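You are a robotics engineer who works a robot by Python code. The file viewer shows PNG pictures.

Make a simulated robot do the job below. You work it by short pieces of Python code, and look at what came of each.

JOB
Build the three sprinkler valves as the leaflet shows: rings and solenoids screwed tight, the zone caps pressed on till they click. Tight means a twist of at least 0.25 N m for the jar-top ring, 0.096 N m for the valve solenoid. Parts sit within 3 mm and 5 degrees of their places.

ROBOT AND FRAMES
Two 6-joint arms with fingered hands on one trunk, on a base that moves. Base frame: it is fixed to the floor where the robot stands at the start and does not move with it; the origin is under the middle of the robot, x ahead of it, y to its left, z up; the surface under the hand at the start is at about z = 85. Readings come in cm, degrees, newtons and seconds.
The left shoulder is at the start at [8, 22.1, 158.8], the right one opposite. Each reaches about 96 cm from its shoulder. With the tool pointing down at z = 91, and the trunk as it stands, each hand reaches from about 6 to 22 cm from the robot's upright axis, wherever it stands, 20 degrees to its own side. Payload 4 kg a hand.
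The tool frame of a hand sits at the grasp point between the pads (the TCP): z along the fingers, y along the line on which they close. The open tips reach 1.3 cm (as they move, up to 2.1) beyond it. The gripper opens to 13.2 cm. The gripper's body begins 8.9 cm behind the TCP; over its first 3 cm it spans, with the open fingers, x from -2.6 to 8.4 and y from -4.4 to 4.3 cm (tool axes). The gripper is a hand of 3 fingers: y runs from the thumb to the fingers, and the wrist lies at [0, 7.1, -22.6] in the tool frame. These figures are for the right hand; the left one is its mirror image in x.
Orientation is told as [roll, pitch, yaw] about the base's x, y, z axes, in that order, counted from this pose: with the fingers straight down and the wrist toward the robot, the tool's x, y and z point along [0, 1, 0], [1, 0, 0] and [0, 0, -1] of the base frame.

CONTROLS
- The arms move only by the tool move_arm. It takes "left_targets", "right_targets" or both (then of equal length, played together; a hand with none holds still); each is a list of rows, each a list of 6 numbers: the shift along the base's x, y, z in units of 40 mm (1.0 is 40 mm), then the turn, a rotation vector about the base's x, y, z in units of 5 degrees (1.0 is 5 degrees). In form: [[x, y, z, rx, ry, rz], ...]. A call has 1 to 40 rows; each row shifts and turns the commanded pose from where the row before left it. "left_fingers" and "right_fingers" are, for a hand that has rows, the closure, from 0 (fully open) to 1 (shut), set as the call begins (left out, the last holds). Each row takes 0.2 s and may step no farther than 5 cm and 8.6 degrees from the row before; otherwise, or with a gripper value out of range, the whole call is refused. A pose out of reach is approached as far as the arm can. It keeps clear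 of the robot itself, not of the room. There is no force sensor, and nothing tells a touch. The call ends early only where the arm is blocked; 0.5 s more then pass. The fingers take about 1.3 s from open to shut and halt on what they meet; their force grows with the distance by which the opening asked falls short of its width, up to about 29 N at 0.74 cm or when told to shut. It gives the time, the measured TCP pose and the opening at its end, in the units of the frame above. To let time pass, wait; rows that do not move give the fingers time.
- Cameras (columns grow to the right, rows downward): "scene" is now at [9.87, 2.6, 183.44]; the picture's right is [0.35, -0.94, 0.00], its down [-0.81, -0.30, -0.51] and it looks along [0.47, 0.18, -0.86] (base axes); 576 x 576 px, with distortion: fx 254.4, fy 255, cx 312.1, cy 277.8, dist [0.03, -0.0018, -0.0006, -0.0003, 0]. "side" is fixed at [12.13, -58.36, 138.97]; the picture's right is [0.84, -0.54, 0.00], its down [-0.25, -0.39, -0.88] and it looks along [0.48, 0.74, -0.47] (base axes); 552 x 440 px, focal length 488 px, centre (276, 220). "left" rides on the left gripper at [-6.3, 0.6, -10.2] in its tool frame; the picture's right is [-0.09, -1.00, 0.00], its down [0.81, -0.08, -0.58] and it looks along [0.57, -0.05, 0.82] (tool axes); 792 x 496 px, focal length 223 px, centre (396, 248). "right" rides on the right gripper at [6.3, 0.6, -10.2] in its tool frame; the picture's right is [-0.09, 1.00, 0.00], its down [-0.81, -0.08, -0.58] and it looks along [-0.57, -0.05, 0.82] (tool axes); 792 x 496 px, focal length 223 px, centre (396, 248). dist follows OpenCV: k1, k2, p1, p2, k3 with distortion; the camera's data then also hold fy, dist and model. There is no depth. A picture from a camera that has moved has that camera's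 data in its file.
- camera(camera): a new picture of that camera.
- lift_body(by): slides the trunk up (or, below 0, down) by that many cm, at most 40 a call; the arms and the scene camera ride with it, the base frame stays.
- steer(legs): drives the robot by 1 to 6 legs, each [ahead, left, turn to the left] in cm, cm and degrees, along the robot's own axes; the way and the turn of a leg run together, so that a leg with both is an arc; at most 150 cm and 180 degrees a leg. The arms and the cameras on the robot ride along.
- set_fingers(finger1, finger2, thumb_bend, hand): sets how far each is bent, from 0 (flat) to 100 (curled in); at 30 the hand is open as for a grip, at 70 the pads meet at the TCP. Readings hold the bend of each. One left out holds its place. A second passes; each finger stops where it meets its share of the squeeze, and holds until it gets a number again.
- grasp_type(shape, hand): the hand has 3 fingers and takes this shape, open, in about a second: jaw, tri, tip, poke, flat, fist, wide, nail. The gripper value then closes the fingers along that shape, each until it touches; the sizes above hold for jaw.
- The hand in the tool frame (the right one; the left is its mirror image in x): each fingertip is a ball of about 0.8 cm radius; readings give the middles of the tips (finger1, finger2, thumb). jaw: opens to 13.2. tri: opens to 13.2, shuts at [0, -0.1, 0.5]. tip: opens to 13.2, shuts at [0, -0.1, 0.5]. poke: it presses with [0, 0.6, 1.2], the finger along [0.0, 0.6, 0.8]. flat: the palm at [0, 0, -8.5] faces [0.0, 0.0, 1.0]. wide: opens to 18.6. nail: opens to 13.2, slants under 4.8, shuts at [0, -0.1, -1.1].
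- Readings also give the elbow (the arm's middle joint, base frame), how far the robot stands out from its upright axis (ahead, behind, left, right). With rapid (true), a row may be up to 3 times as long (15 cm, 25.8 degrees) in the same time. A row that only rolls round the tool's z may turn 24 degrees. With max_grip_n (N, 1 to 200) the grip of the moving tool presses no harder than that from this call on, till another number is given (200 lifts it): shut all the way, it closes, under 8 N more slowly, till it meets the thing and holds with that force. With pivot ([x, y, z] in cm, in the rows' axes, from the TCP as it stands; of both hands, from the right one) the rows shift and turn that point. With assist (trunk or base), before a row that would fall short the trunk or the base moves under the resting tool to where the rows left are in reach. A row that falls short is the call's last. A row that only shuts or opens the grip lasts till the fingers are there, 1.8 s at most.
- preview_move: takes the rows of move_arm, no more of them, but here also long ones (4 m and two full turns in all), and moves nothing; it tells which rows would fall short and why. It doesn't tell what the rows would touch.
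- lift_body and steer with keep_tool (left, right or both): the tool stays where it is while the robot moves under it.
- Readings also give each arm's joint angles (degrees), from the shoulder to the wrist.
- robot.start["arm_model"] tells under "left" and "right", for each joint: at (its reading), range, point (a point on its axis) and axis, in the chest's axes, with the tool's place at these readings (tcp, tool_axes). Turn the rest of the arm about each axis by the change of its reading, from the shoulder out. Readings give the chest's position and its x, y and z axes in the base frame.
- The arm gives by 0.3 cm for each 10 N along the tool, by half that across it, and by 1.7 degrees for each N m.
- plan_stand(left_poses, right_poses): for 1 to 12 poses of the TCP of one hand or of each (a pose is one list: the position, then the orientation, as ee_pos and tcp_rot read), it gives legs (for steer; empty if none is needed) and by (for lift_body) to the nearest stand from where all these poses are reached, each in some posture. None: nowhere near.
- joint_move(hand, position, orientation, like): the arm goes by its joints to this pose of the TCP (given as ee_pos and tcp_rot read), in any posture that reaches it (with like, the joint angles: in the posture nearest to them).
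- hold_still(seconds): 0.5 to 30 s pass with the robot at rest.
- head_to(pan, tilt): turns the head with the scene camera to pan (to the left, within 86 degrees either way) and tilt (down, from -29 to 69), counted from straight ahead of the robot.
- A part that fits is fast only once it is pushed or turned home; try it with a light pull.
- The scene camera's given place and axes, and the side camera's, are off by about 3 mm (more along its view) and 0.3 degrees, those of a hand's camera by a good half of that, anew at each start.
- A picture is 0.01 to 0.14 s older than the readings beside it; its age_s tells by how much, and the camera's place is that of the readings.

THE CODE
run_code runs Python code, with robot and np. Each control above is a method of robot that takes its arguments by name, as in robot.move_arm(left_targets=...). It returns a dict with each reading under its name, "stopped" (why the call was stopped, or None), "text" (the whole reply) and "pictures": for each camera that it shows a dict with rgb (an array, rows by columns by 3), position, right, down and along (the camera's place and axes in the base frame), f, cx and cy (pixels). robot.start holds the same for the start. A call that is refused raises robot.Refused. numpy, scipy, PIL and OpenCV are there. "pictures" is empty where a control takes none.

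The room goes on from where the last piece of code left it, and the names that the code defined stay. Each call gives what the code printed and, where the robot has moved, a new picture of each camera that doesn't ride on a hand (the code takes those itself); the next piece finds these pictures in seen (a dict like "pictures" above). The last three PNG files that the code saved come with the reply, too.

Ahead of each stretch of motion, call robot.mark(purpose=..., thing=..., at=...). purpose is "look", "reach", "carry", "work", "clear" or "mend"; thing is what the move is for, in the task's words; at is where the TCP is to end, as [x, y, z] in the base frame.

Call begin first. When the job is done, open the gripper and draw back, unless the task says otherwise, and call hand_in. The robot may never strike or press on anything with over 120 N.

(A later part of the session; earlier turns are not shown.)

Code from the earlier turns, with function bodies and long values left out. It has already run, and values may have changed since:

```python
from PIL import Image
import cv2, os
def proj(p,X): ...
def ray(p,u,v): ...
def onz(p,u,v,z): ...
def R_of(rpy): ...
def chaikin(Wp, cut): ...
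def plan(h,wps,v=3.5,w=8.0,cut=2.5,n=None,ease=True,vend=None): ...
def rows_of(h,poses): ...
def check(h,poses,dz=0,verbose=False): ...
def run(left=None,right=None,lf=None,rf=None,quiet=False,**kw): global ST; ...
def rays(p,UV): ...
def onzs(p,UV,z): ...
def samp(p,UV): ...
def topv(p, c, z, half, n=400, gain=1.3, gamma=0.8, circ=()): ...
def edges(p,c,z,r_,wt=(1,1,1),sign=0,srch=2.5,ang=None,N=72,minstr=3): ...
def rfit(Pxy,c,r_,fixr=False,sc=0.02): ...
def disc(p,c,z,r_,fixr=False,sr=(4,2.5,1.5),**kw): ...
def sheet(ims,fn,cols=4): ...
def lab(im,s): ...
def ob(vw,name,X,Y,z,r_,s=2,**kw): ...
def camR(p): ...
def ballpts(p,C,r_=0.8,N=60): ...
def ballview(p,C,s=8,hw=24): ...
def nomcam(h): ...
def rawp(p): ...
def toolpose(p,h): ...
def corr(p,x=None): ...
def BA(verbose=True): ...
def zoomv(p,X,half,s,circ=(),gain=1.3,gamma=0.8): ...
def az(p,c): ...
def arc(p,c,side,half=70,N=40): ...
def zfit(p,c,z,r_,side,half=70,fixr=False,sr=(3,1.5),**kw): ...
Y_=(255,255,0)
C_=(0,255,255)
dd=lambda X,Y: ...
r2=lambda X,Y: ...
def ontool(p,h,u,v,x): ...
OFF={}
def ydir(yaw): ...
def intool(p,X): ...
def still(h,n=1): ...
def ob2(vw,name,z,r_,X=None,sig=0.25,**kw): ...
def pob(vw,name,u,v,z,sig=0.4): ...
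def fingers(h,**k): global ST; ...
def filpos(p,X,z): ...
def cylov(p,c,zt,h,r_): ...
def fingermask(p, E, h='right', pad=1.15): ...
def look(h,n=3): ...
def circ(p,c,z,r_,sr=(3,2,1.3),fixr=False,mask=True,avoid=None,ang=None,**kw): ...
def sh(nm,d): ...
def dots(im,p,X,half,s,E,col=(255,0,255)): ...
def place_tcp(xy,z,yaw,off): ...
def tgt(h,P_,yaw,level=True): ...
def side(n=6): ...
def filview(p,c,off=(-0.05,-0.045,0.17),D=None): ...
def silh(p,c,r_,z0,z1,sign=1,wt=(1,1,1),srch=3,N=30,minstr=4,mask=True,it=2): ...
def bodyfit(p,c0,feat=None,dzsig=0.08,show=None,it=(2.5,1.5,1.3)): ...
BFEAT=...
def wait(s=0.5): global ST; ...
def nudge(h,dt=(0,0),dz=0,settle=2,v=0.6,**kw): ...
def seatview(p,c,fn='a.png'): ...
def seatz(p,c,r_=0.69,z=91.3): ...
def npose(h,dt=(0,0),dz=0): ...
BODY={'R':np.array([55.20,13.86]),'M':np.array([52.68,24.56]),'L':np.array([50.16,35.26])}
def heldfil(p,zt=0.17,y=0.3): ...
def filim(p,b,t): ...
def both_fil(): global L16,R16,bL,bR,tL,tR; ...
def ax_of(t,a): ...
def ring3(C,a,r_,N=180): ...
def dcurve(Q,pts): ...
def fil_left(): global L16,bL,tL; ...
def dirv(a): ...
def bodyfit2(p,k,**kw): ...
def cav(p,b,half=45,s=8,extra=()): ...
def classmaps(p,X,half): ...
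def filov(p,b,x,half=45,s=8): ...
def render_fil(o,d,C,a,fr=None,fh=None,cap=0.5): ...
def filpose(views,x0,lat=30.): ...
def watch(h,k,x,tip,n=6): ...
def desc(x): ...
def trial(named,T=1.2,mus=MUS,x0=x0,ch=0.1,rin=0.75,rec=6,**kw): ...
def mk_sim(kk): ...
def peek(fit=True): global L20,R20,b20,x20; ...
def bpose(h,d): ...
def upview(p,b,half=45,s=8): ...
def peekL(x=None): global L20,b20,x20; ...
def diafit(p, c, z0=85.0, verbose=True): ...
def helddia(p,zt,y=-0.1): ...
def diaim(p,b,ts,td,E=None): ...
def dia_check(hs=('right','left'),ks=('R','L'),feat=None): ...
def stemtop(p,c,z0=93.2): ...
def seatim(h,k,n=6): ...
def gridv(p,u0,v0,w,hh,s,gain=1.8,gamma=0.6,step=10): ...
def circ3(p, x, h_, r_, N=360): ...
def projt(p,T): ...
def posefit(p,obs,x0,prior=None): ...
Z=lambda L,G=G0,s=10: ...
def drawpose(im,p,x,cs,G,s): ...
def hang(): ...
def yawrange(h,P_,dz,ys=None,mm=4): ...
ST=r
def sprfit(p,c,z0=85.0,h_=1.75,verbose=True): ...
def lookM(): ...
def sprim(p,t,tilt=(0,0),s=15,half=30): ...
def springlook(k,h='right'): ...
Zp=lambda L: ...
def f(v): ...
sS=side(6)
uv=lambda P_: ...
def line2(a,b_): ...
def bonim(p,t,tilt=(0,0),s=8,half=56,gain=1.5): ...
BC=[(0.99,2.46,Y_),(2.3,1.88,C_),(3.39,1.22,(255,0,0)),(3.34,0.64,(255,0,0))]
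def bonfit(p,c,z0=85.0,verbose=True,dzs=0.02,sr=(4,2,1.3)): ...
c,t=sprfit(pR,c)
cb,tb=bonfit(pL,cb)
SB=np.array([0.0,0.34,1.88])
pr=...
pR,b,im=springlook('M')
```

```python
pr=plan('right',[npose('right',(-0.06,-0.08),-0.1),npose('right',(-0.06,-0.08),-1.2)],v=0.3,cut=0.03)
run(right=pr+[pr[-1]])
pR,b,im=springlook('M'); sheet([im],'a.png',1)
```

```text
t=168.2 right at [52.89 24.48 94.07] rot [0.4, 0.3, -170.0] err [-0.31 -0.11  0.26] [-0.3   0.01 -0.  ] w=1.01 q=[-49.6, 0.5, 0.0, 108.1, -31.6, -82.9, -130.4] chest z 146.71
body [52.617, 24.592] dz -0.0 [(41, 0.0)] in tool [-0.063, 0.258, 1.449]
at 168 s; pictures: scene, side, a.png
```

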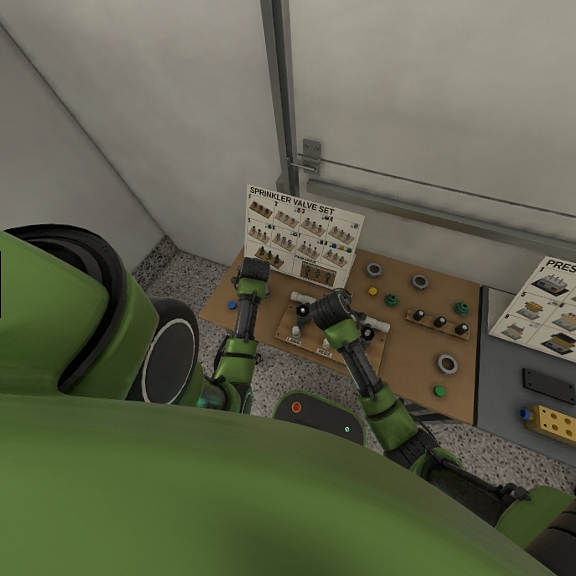

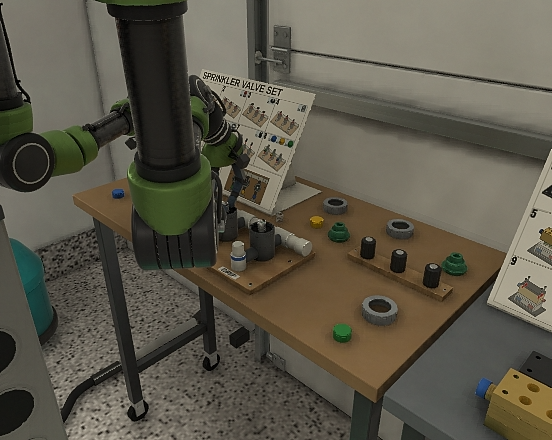

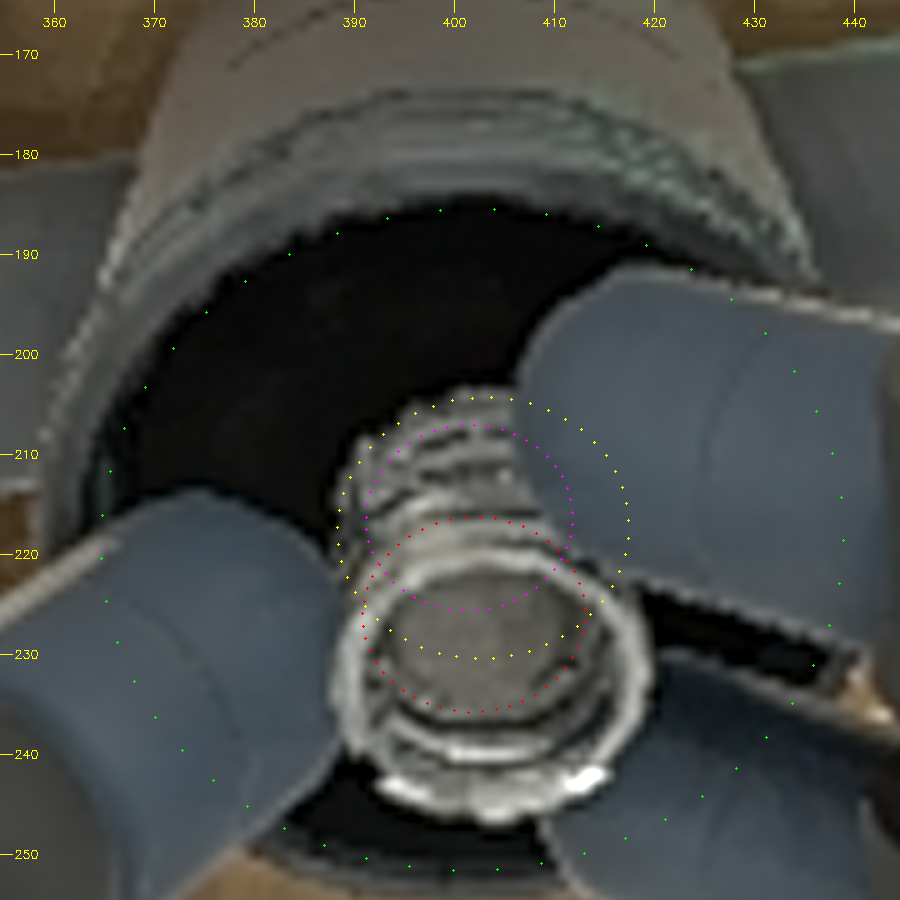

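```python
robot.mark(purpose='clear',thing='spring on middle stem',at=[53,24.5,96.6])
pr=still('right',3)+plan('right',[npose('right',(0,0),2.6)],v=0.9)
run(right=pr,rf=0.86)
pR=look('right',8); b=bodyfit2(pR,'M',feat=[BFEAT[0]],dzsig=0.01)
im=zoomv(pR,[*b['c'],92.5],45,9,[(b['c'],93.53,0.87,C_),(b['c'],91.93,0.87,Y_)],gain=1.6,gamma=0.7)
q=proj(pR,[67.2,25.9,86]); print(q); G=(int(q[0])-45,int(q[1])-45)
sheet([im,gridv(pR,*G,90,90,9,gain=1.3,gamma=0.8)],'a.png',2); Image.fromarray(pR['rgb']).save('b.png')
```

```text
t=170.8 right at [53.   24.44 96.68] rot [0.3, 0.3, -169.9] err [-0.2  -0.15  0.27] [-0.2   0.03  0.1 ] w=1.83 q=[-49.4, 1.5, 0.0, 111.4, -31.3, -86.6, -132.8] chest z 146.7
body [52.687, 24.516] dz 0.0 [(44, 0.0)] in tool [-0.116, 0.36, 4.02]
[243.95 176.94]
at 171 s; pictures: scene, side, a.png, b.png
```

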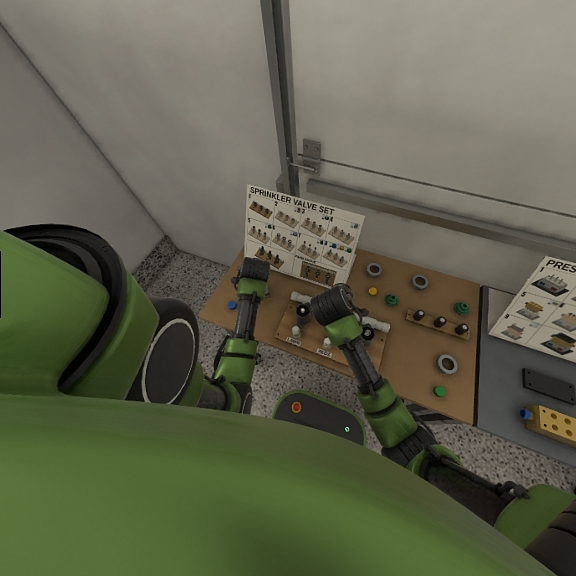

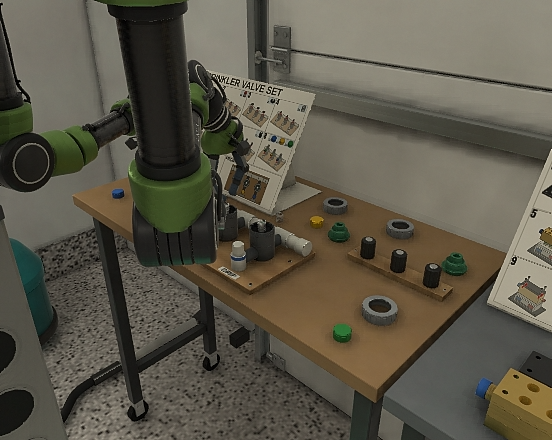

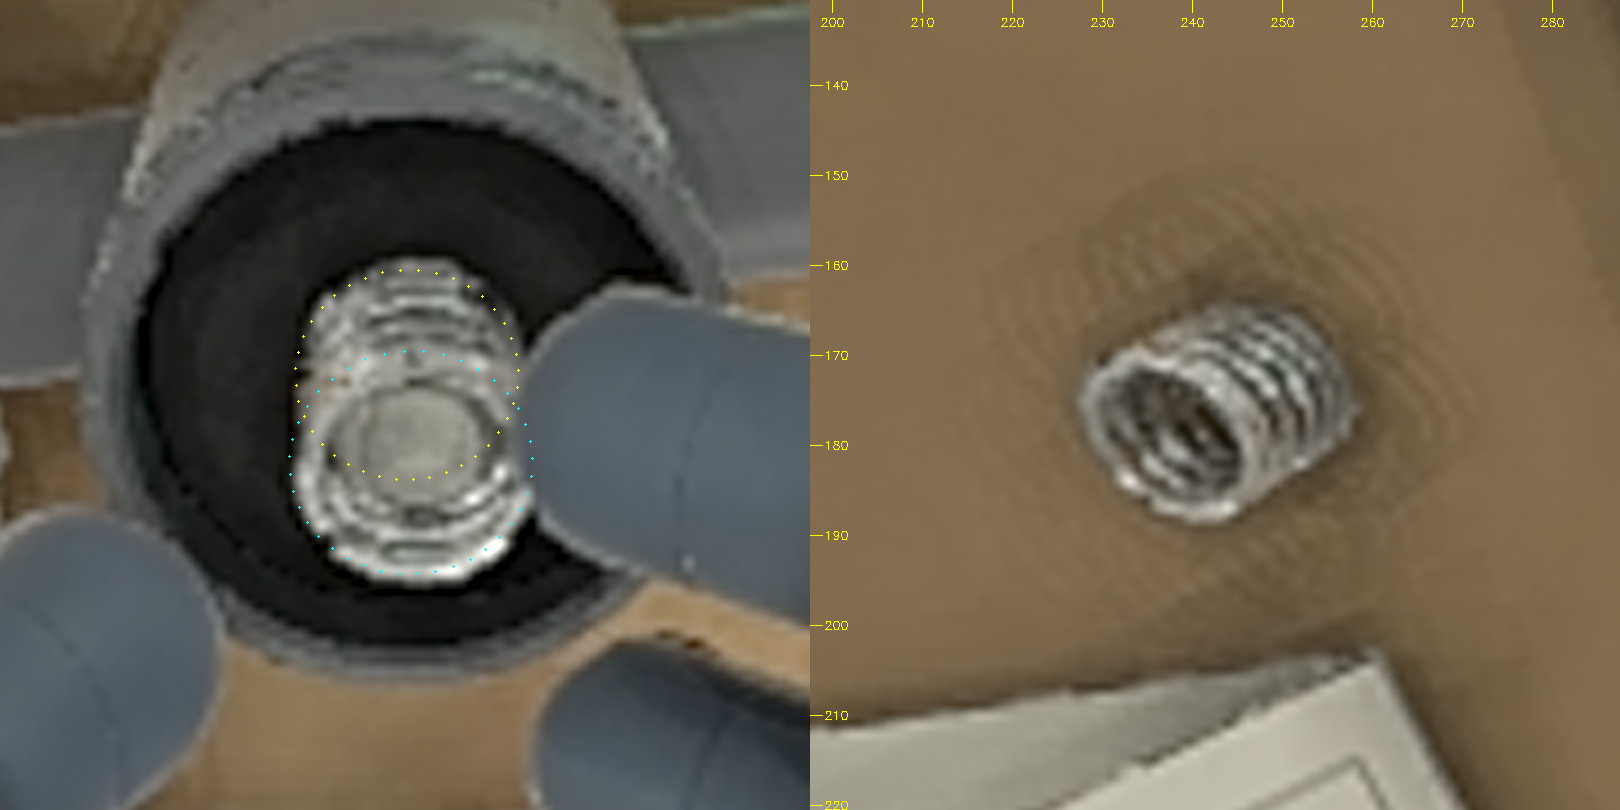

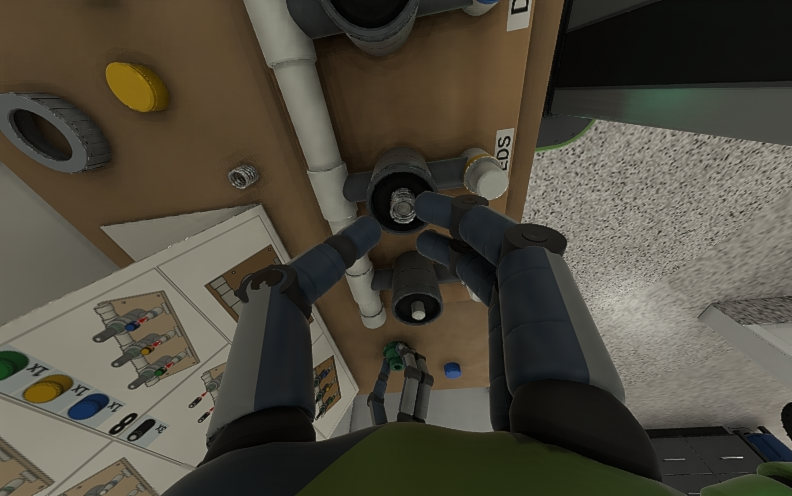

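```python
cA,t=sprfit(pR,onz(pR,237.6,179,86.7)); print(uv(np.r_[cA,85]))
c0=onz(pR,261,203.5,85.3); print('corner',c0.round(2),uv(c0)); c1=onz(pR,100,226,85.2); print('base back corner',uv(c1))
# plate edge: assume it lies in the plane v=const; second view from the side camera
n_=np.cross(ray(pR,261,204),ray(pR,2,322)); 
for q in [(315,94),(296,150)]:
    d=ray(sS,*q); tt=np.dot(np.array(pR['position'])-sS['position'],n_)/np.dot(d,n_); print(uv(sS['position']+tt*d))
for y in (183,188):
    R_=R_of([0,0,y]); pts=[(-2.6,-4.4,-9),(-2.8,-4.6,-13),(-1.3,-6.8,-4.3),(-2.4,6,-4.3),(-0.9,-3,0.4)]
    print(y,[uv(place_tcp(cA,86.9,y,(0,.33))+R_@np.array(q)).tolist() for q in pts])
print('yellow cap',onz(pR,130,88,86.4).round(2),'ringA',onz(pR,35,133,86.9).round(2))
```

```text
spring [67.285, 25.934] r 0.879 [50, 33] 0.025 top in tool [1.011, -14.224, 9.869]
[71.4  9.5 85. ]
corner [66.73 28.81 85.3 ] [71.6 12.5 85.3]
base back corner [90.6 12.3 85.2]
[ 85.4  11.8 111.8]
[79.9 12.4 99.6]
183 [[76.6, 11.2, 95.9], [76.8, 11.4, 99.9], [78.7, 9.5, 91.2], [66.3, 12.9, 91.2], [74.9, 9.8, 86.5]]
188 [[76.4, 11.7, 95.9], [76.6, 11.8, 99.9], [78.7, 10.1, 91.2], [66.0, 12.5, 91.2], [74.8, 10.1, 86.5]]
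yellow cap [73.41 19.7  86.4 ] ringA [82.28 23.4  86.9 ]
at 171 s; pictures: none, as the robot has not moved
```

```python
robot.mark(purpose='reach',thing='third spring',at=[67.6,25.9,86.9])
OFF['right']=np.array([-0.22,-0.1,0.22])
pr=plan('right',[tgt('right',(62,24.8,96.3),185),tgt('right',(66.8,25.6,92),183),tgt('right',place_tcp(cA,89.5,183,(0,0.33)),183)],v=3.0,cut=2)
print(len(pr),check('right',pr))
run(right=pr+[pr[-1]]*2,rf=0.76)
pR=look('right',8); c,t=sprfit(pR,cA); sheet([sprim(pR,t,s=16,half=28)],'a.png',1); Image.fromarray(pR['rgb']).save('b.png')
```

```text
8 ((np.float64(29.8), 0, array([ -47.,    3.,  108.,  -31.,  -85., -133.])), array([ -35.,   16.,   80.,  -29.,  -69., -130.]))
t=172.8 right at [67.61 25.84 89.46] rot [-0.1, -0.4, -176.9] err [-0.22 -0.21  0.18] [-0.09  0.37  0.1 ] w=3.19 q=[-34.6, 15.2, 0.0, 82.0, -28.8, -69.3, -131.3] chest z 146.65
spring [67.342, 25.989] r 0.865 [50, 33] 0.014 top in tool [-0.151, 0.398, 2.625]
at 173 s; pictures: scene, side, a.png, b.png
```

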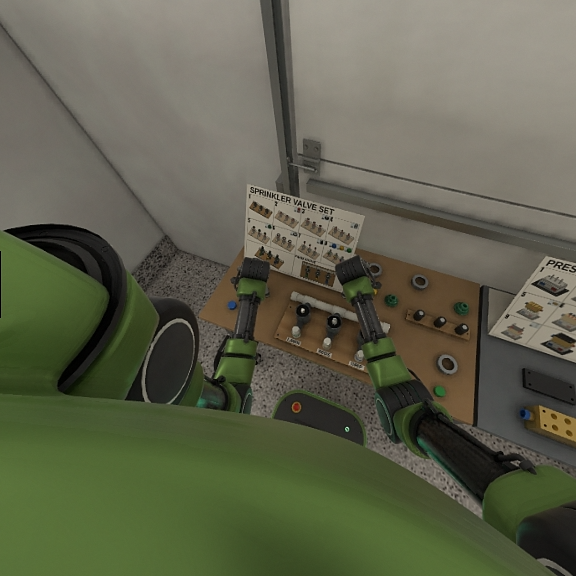

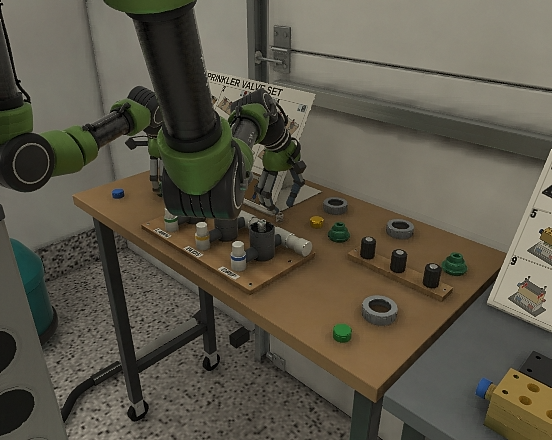

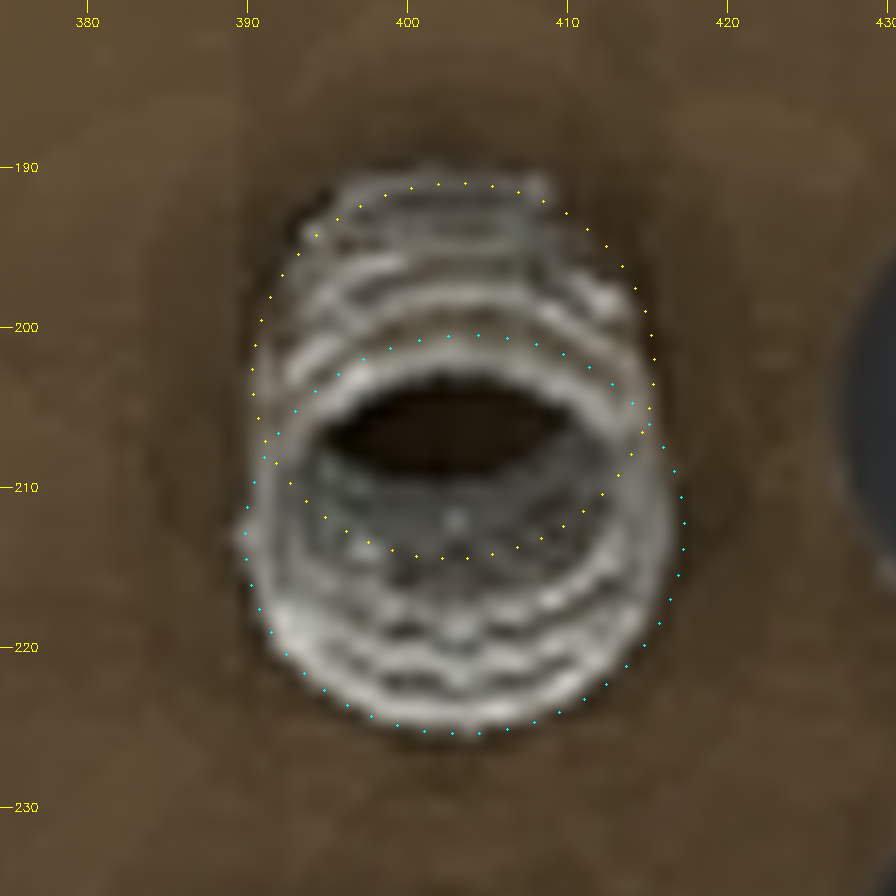

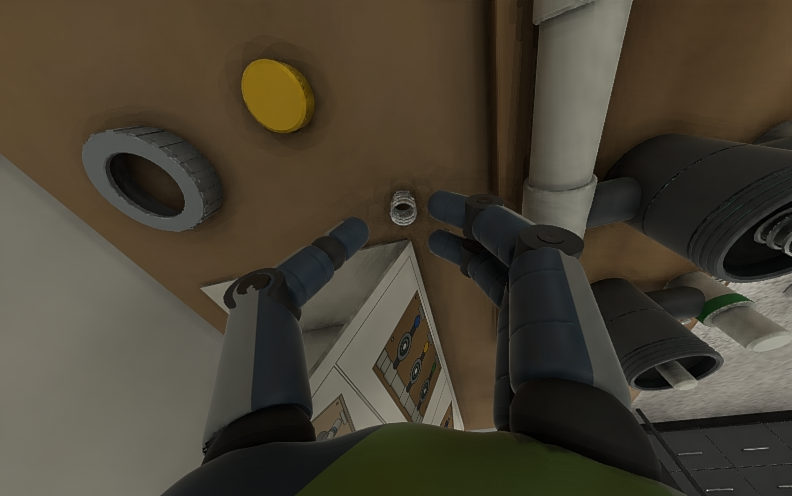

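```python
pR_A=pR
pr=plan('right',[npose('right',(-0.08,0.06),-1.0),npose('right',(-0.08,0.06),-2.58)],v=0.9,cut=0.3)
run(right=pr,rf=0.79)
run(right=still('right',9),rf=1.0,max_grip_n=2)
print(ST['right_fingertips'],ST['right_bend'])
pR=look('right',8)
sheet([sprim(pR,np.array([-0.03,0.34,0.12]),s=16,half=28)],'a.png',1)
```

```text
t=174.2 right at [67.46 25.88 86.87] rot [-0.1, -0.4, -176.8] err [-0.31 -0.25  0.17] [-0.09  0.37  0.2 ] w=2.81 q=[-34.8, 15.2, 0.0, 77.8, -29.8, -65.7, -128.9] chest z 146.65
t=176.8 right at [67.46 25.88 86.89] rot [-0.2, -0.4, -176.8] err [-0.31 -0.25  0.19] [0.01 0.38 0.2 ] w=0.79 q=[-34.8, 15.2, 0.0, 77.8, -29.8, -65.7, -128.9] chest z 146.64
[[1.18, 1.13, 0.53], [-1.21, 1.37, 0.58], [-0.03, -1.21, 0.35]] [68.0, 67.0, 68.0]
at 177 s; pictures: scene, side, a.png
```

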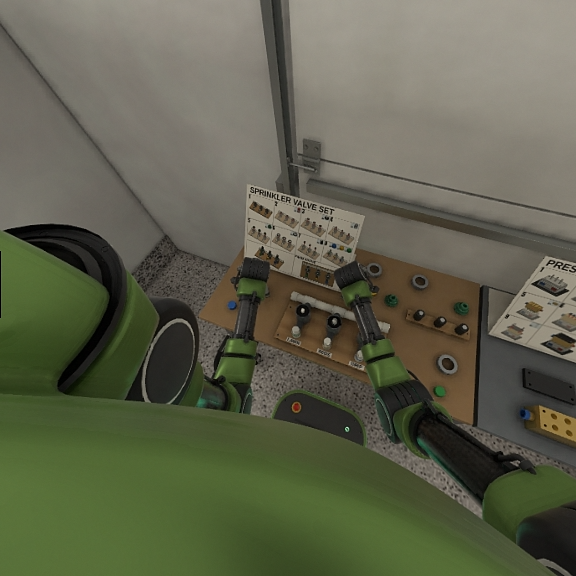

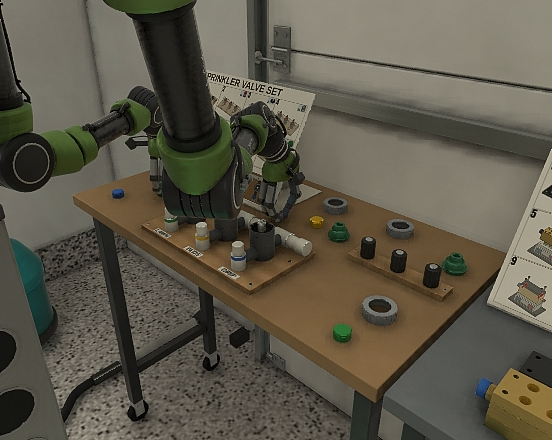

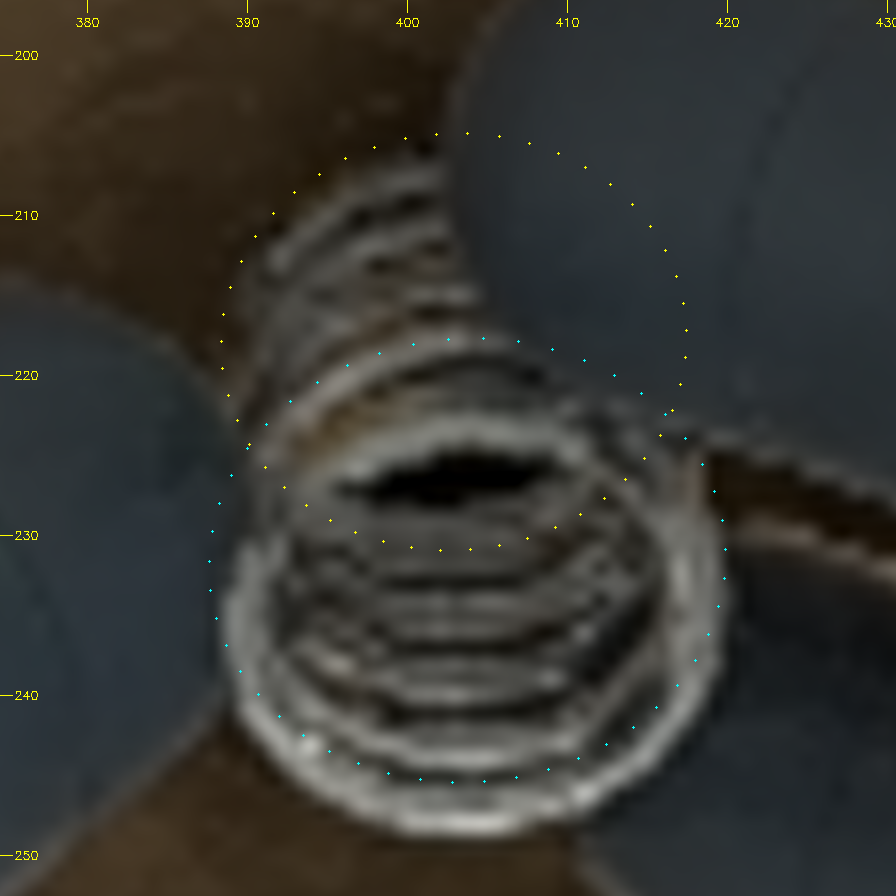

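```python
robot.mark(purpose='carry',thing='spring onto the left diaphragm stem',at=[50.5,35.3,95.6])
SB=np.array([-0.1,0.38,1.88])
pr=plan('right',[bpose('right',(-0.2,-0.1,4.0)),tgt('right',(63,26,97.2),186),tgt('right',(53,33.5,97.6),194),tgt('right',place_tcp(BODY['L'],95.6,195,SB),195)],v=3.2,cut=1.8)
print(len(pr),check('right',pr))
run(right=pr+[pr[-1]]*3)
pR,b,im=springlook('L'); sheet([im],'a.png',1)
```

```text
10 ((np.float64(30.3), 7, array([ -54.,   14.,   96.,  -32.,  -85., -131.])), array([ -57.,   15.,   93.,  -33.,  -83., -127.]))
t=179.5 right at [50.57 35.2  95.6 ] rot [0.2, 0.1, -164.9] err [-0.27 -0.25  0.18] [-0.08  0.18  0.1 ] w=0.78 q=[-57.8, 13.7, 0.0, 94.4, -32.8, -84.1, -127.4] chest z 146.69
body [50.248, 35.339] dz 0.0 [(42, -0.001)] in tool [-0.033, 0.387, 3.115]
at 180 s; pictures: scene, side, a.png
```

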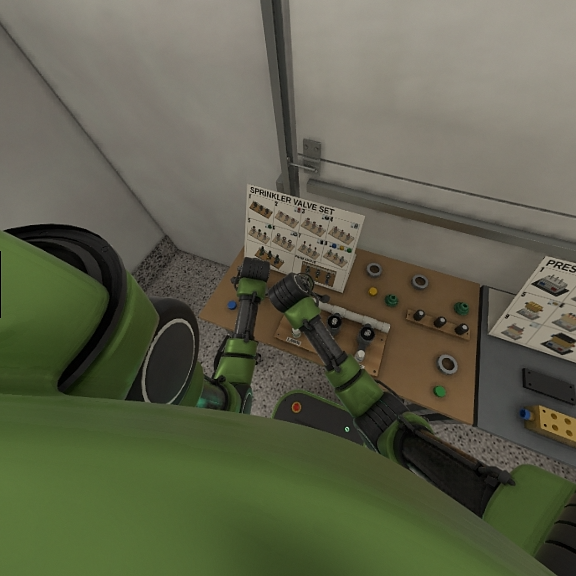

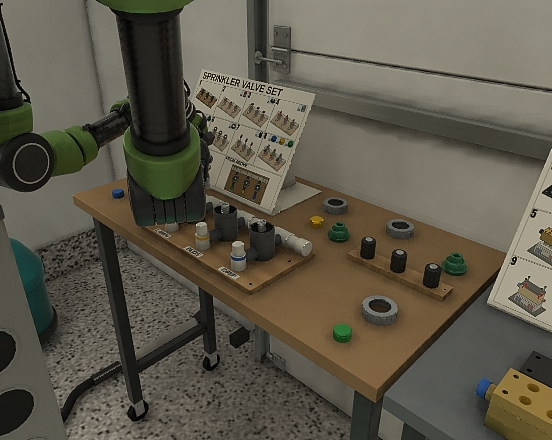

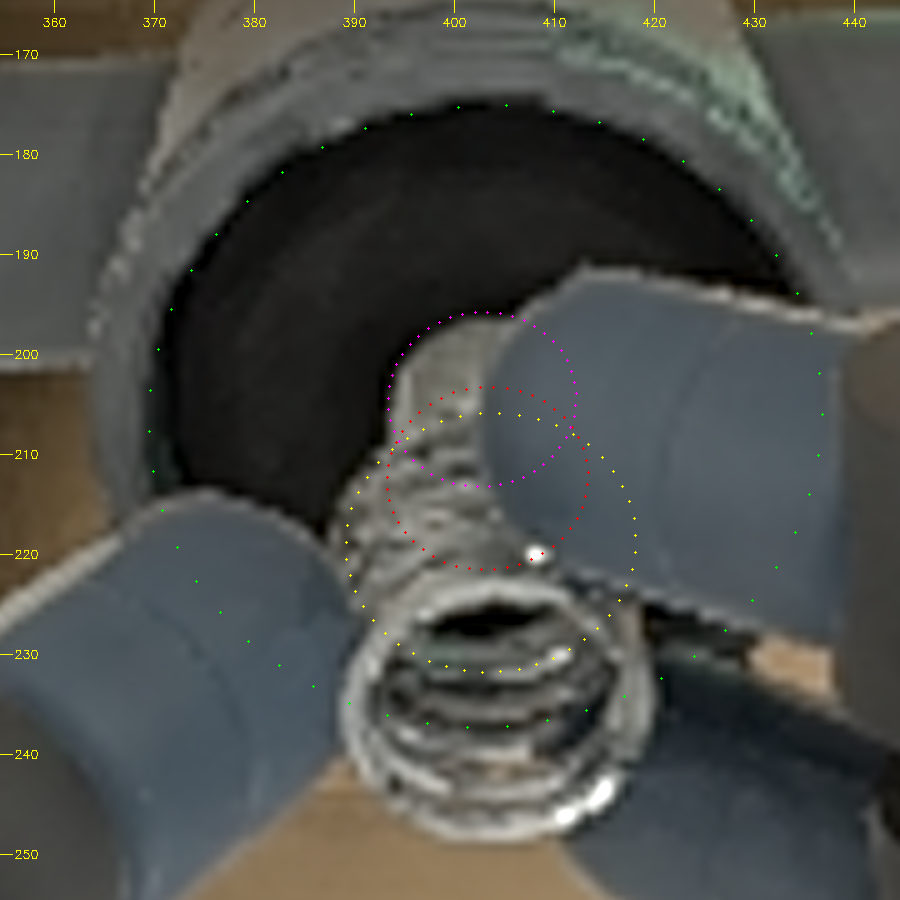

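```python
pr=plan('right',[npose('right',(0.02,0.07),-0.35),npose('right',(0.02,0.07),-1.6)],v=0.3,cut=0.03)
run(right=pr+[pr[-1]])
pR,b,im=springlook('L'); sheet([im],'a.png',1)
```

```text
t=181.3 right at [50.64 35.32 94.19] rot [0.2, 0.0, -164.9] err [-0.14 -0.09  0.37] [-0.1   0.28  0.1 ] w=0.78 q=[-57.7, 13.4, 0.0, 92.3, -32.8, -82.1, -126.2] chest z 146.7
body [50.218, 35.132] dz 0.0 [(39, 0.001)] in tool [0.048, 0.456, 1.615]
at 181 s; pictures: scene, side, a.png
```

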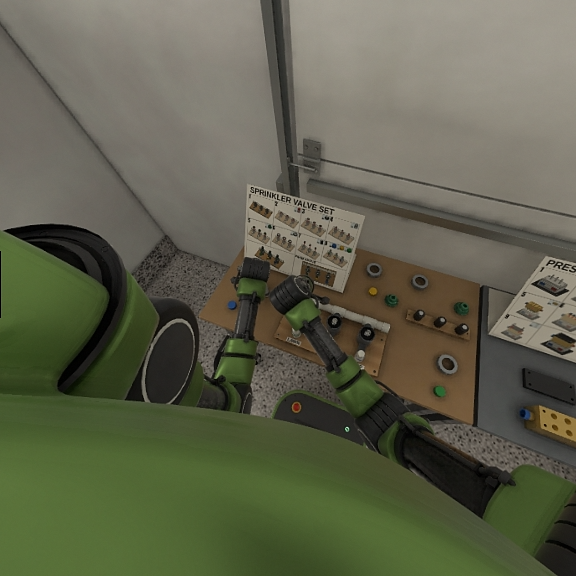

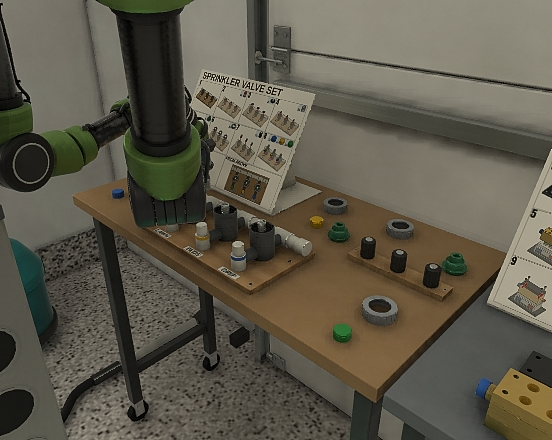

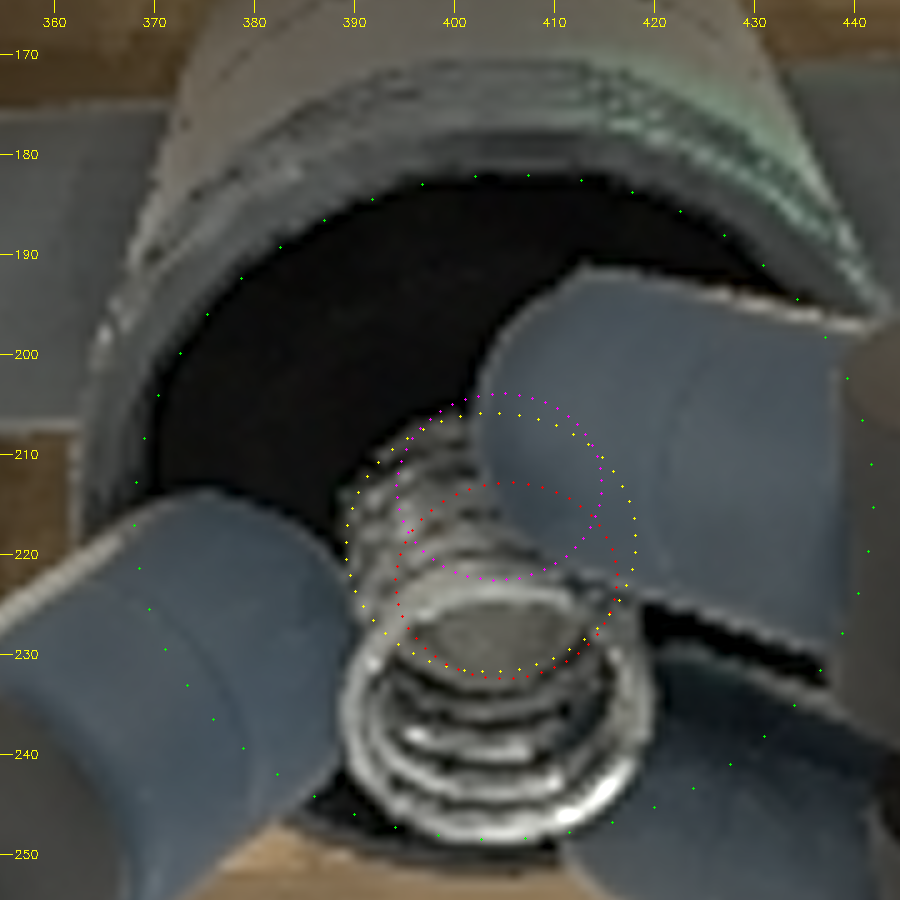

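```python
robot.mark(purpose='clear',thing='spring on left stem',at=[50.6,35.3,96.7])
pr=still('right',3)+plan('right',[npose('right',(0,0),2.6)],v=0.9)
run(right=pr,rf=0.86)
pR=look('right',8); b=bodyfit2(pR,'L',feat=[BFEAT[0]],dzsig=0.01)
im=zoomv(pR,[*b['c'],92.5],45,9,[(b['c'],93.53,0.87,C_),(b['c'],91.93,0.87,Y_)],gain=1.6,gamma=0.7)
sS=side(8); q=proj(sS,[*BODY['M'],93]); G=(int(q[0])-20,int(q[1])-30); im2=gridv(sS,*G,81,81,10,gain=1.6,gamma=0.8)
for k in 'RM':
    for a in np.arange(0,6.28,0.3):
        q=proj(sS,[BODY[k][0]+0.87*np.cos(a),BODY[k][1]+0.87*np.sin(a),93.6]); cv2.circle(im2,(int((q[0]-G[0])*10+4.5),int((q[1]-G[1])*10+4.5)),1,Y_,-1)
        q=proj(sS,[BODY[k][0]+2.2*np.cos(a),BODY[k][1]+2.2*np.sin(a),92.6]); cv2.circle(im2,(int((q[0]-G[0])*10+4.5),int((q[1]-G[1])*10+4.5)),1,C_,-1)
sheet([im,im2],'a.png',2)
```

```text
t=183.9 right at [50.57 35.4  96.44] rot [0.1, 0.0, -164.9] err [-0.21 -0.01  0.02] [-0.01  0.3   0.1 ] w=1.69 q=[-57.7, 14.1, 0.0, 95.4, -32.6, -85.2, -128.2] chest z 146.69
body [50.114, 35.217] dz 0.0 [(39, 0.002)] in tool [0.09, 0.449, 3.895]
at 184 s; pictures: scene, side, a.png
```

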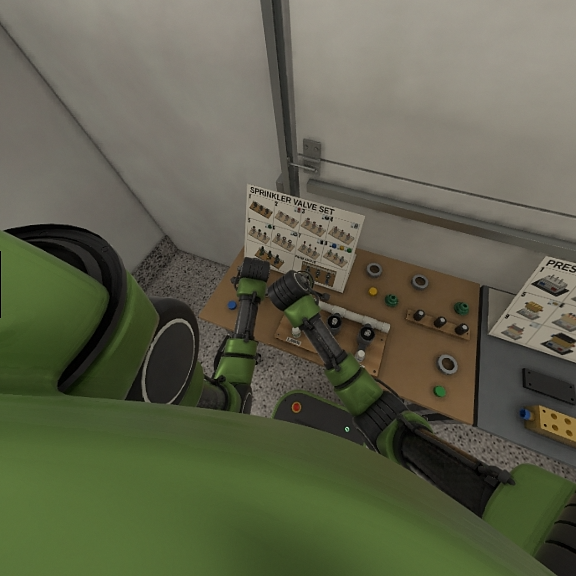

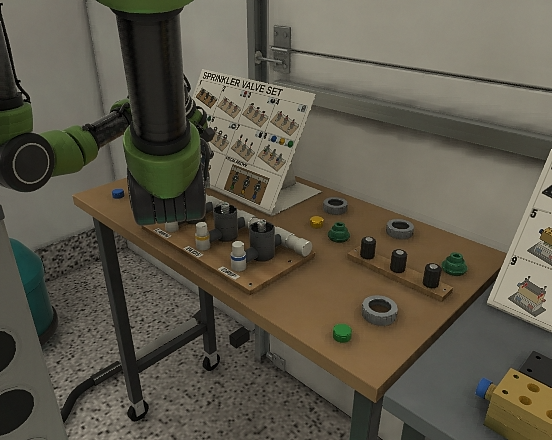

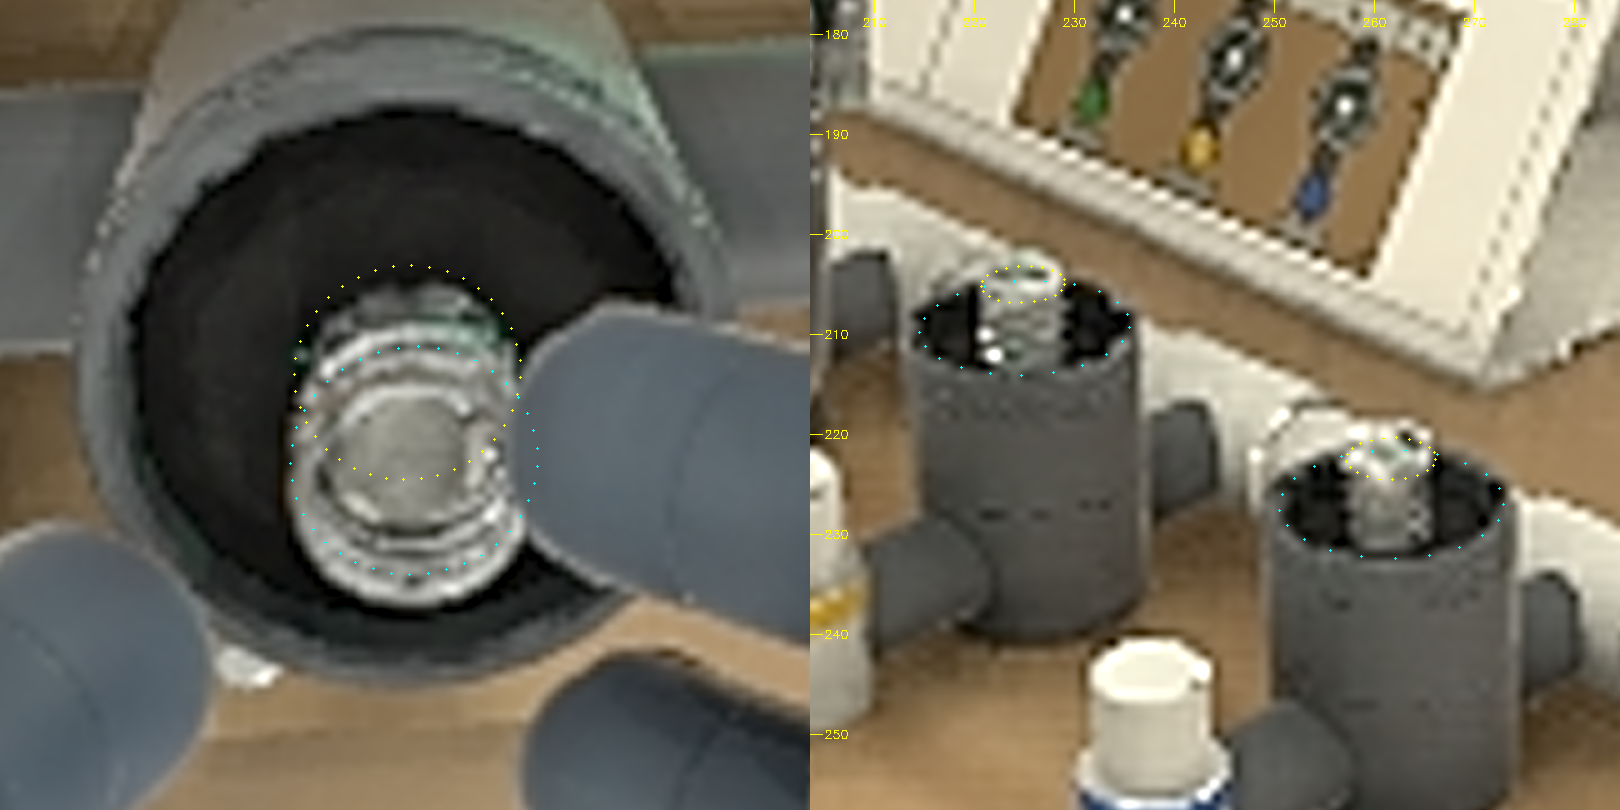

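```python
robot.mark(purpose='carry',thing='bonnet onto the left valve body (right hand reaches for a bonnet)',at=[50.1,35.1,97.0])
OFF['left']=np.array([0.0,0.0,0.22])
TBL=tb.copy(); print(TBL)
pr=plan('right',[tgt('right',(56,27,98),190),tgt('right',(68,15,96.5),182),tgt('right',(73.5,12.8,93),180),tgt('right',place_tcp((73.96,12.55),90.8,180,(0,0.1)),180)],v=3.6,cut=2)
pl=plan('left',[bpose('left',(0,0,5)),tgt('left',(50.4,50,97.5),-128),tgt('left',(50.2,38,98.3),-139),tgt('left',place_tcp(BODY['L']+[0,-0.05],97.0,-140,TBL),-140)],v=2.6,cut=2)
print(len(pl),len(pr),check('left',pl),check('right',pr))
run(left=pl+[pl[-1]]*3,right=pr,rf=0.58)
def heldbon(p,t):
    X=p['tcp']+p['Rt']@t; return bonfit(p,X[:2],X[2],dzs=0.005,sr=(2,1.3))[1]
def bonlook(h,k,t,s=8):
    p=look(h,8); t2=heldbon(p,t); b=bodyfit2(p,k,feat=[BFEAT[0]],dzsig=0.01); G=(340,135)
    im=drawpose(gridv(p,*G,115,135,s,gain=1.5,gamma=0.75),p,np.r_[t2,0,0],BC,G,s)
    im=drawpose(im,p,np.r_[b['tool'],0,0],[(0,2.17,(0,255,0)),(0.05,2.48,(0,255,0)),(-6.3,2.5,(255,0,255))],G,s)
    print('body - bonnet',(b['tool']-t2).round(3)); return p,b,t2,im
pL,b,t2,im=bonlook('left','L',TBL); pR=look('right',8); cb,tb=bonfit(pR,(73.96,12.55))
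sheet([im,cv2.resize(bonim(pR,tb),(920,1080))],'a.png',2)
```

```text
[-0.18  0.07  2.39]
12 12 ((np.float64(17.6), 9, array([ -12.,  -15.,  129.,  -24.,  -83., -145.])), array([ -17.,  -15.,  128.,  -26.,  -83., -140.])) ((np.float64(24.8), 9, array([ -19.,    9.,   97.,  -21.,  -72., -147.])), array([ -17.,   11.,   90.,  -21.,  -66., -147.]))
t=186.9 left at [50.25 35.   97.13] rot [0.3, -0.1, -140.0] err [-0.08 -0.12  0.35] [-0.13 -0.15  0.  ] w=3.06 q=[-17.8, -15.8, 0.0, 129.2, -26.7, -83.1, -139.7] chest z 146.68
t=186.9 right at [74.14 12.45 90.98] rot [0.1, 0.0, -179.9] err [-0.18 -0.08  0.15] [-0.13  0.26  0.1 ] w=5.42 q=[-17.4, 10.0, 0.0, 91.5, -21.1, -67.1, -147.0] chest z 146.68
bonnet [49.891, 35.037] 0.001 [(25, -0.01), (12, 0.042), (22, -0.001)] bottom in tool [-0.29, 0.137, 2.391]
body [50.142, 35.095] dz 0.0 [(36, 0.001)] in tool [-0.182, -0.099, 4.684]
body - bonnet [ 0.11 -0.24  2.29]
bonnet [73.984, 12.399] -0.075 [(49, 0.008), (50, -0.012), (37, -0.001)] bottom in tool [0.127, 0.201, 6.087]
at 187 s; pictures: scene, side, a.png
```

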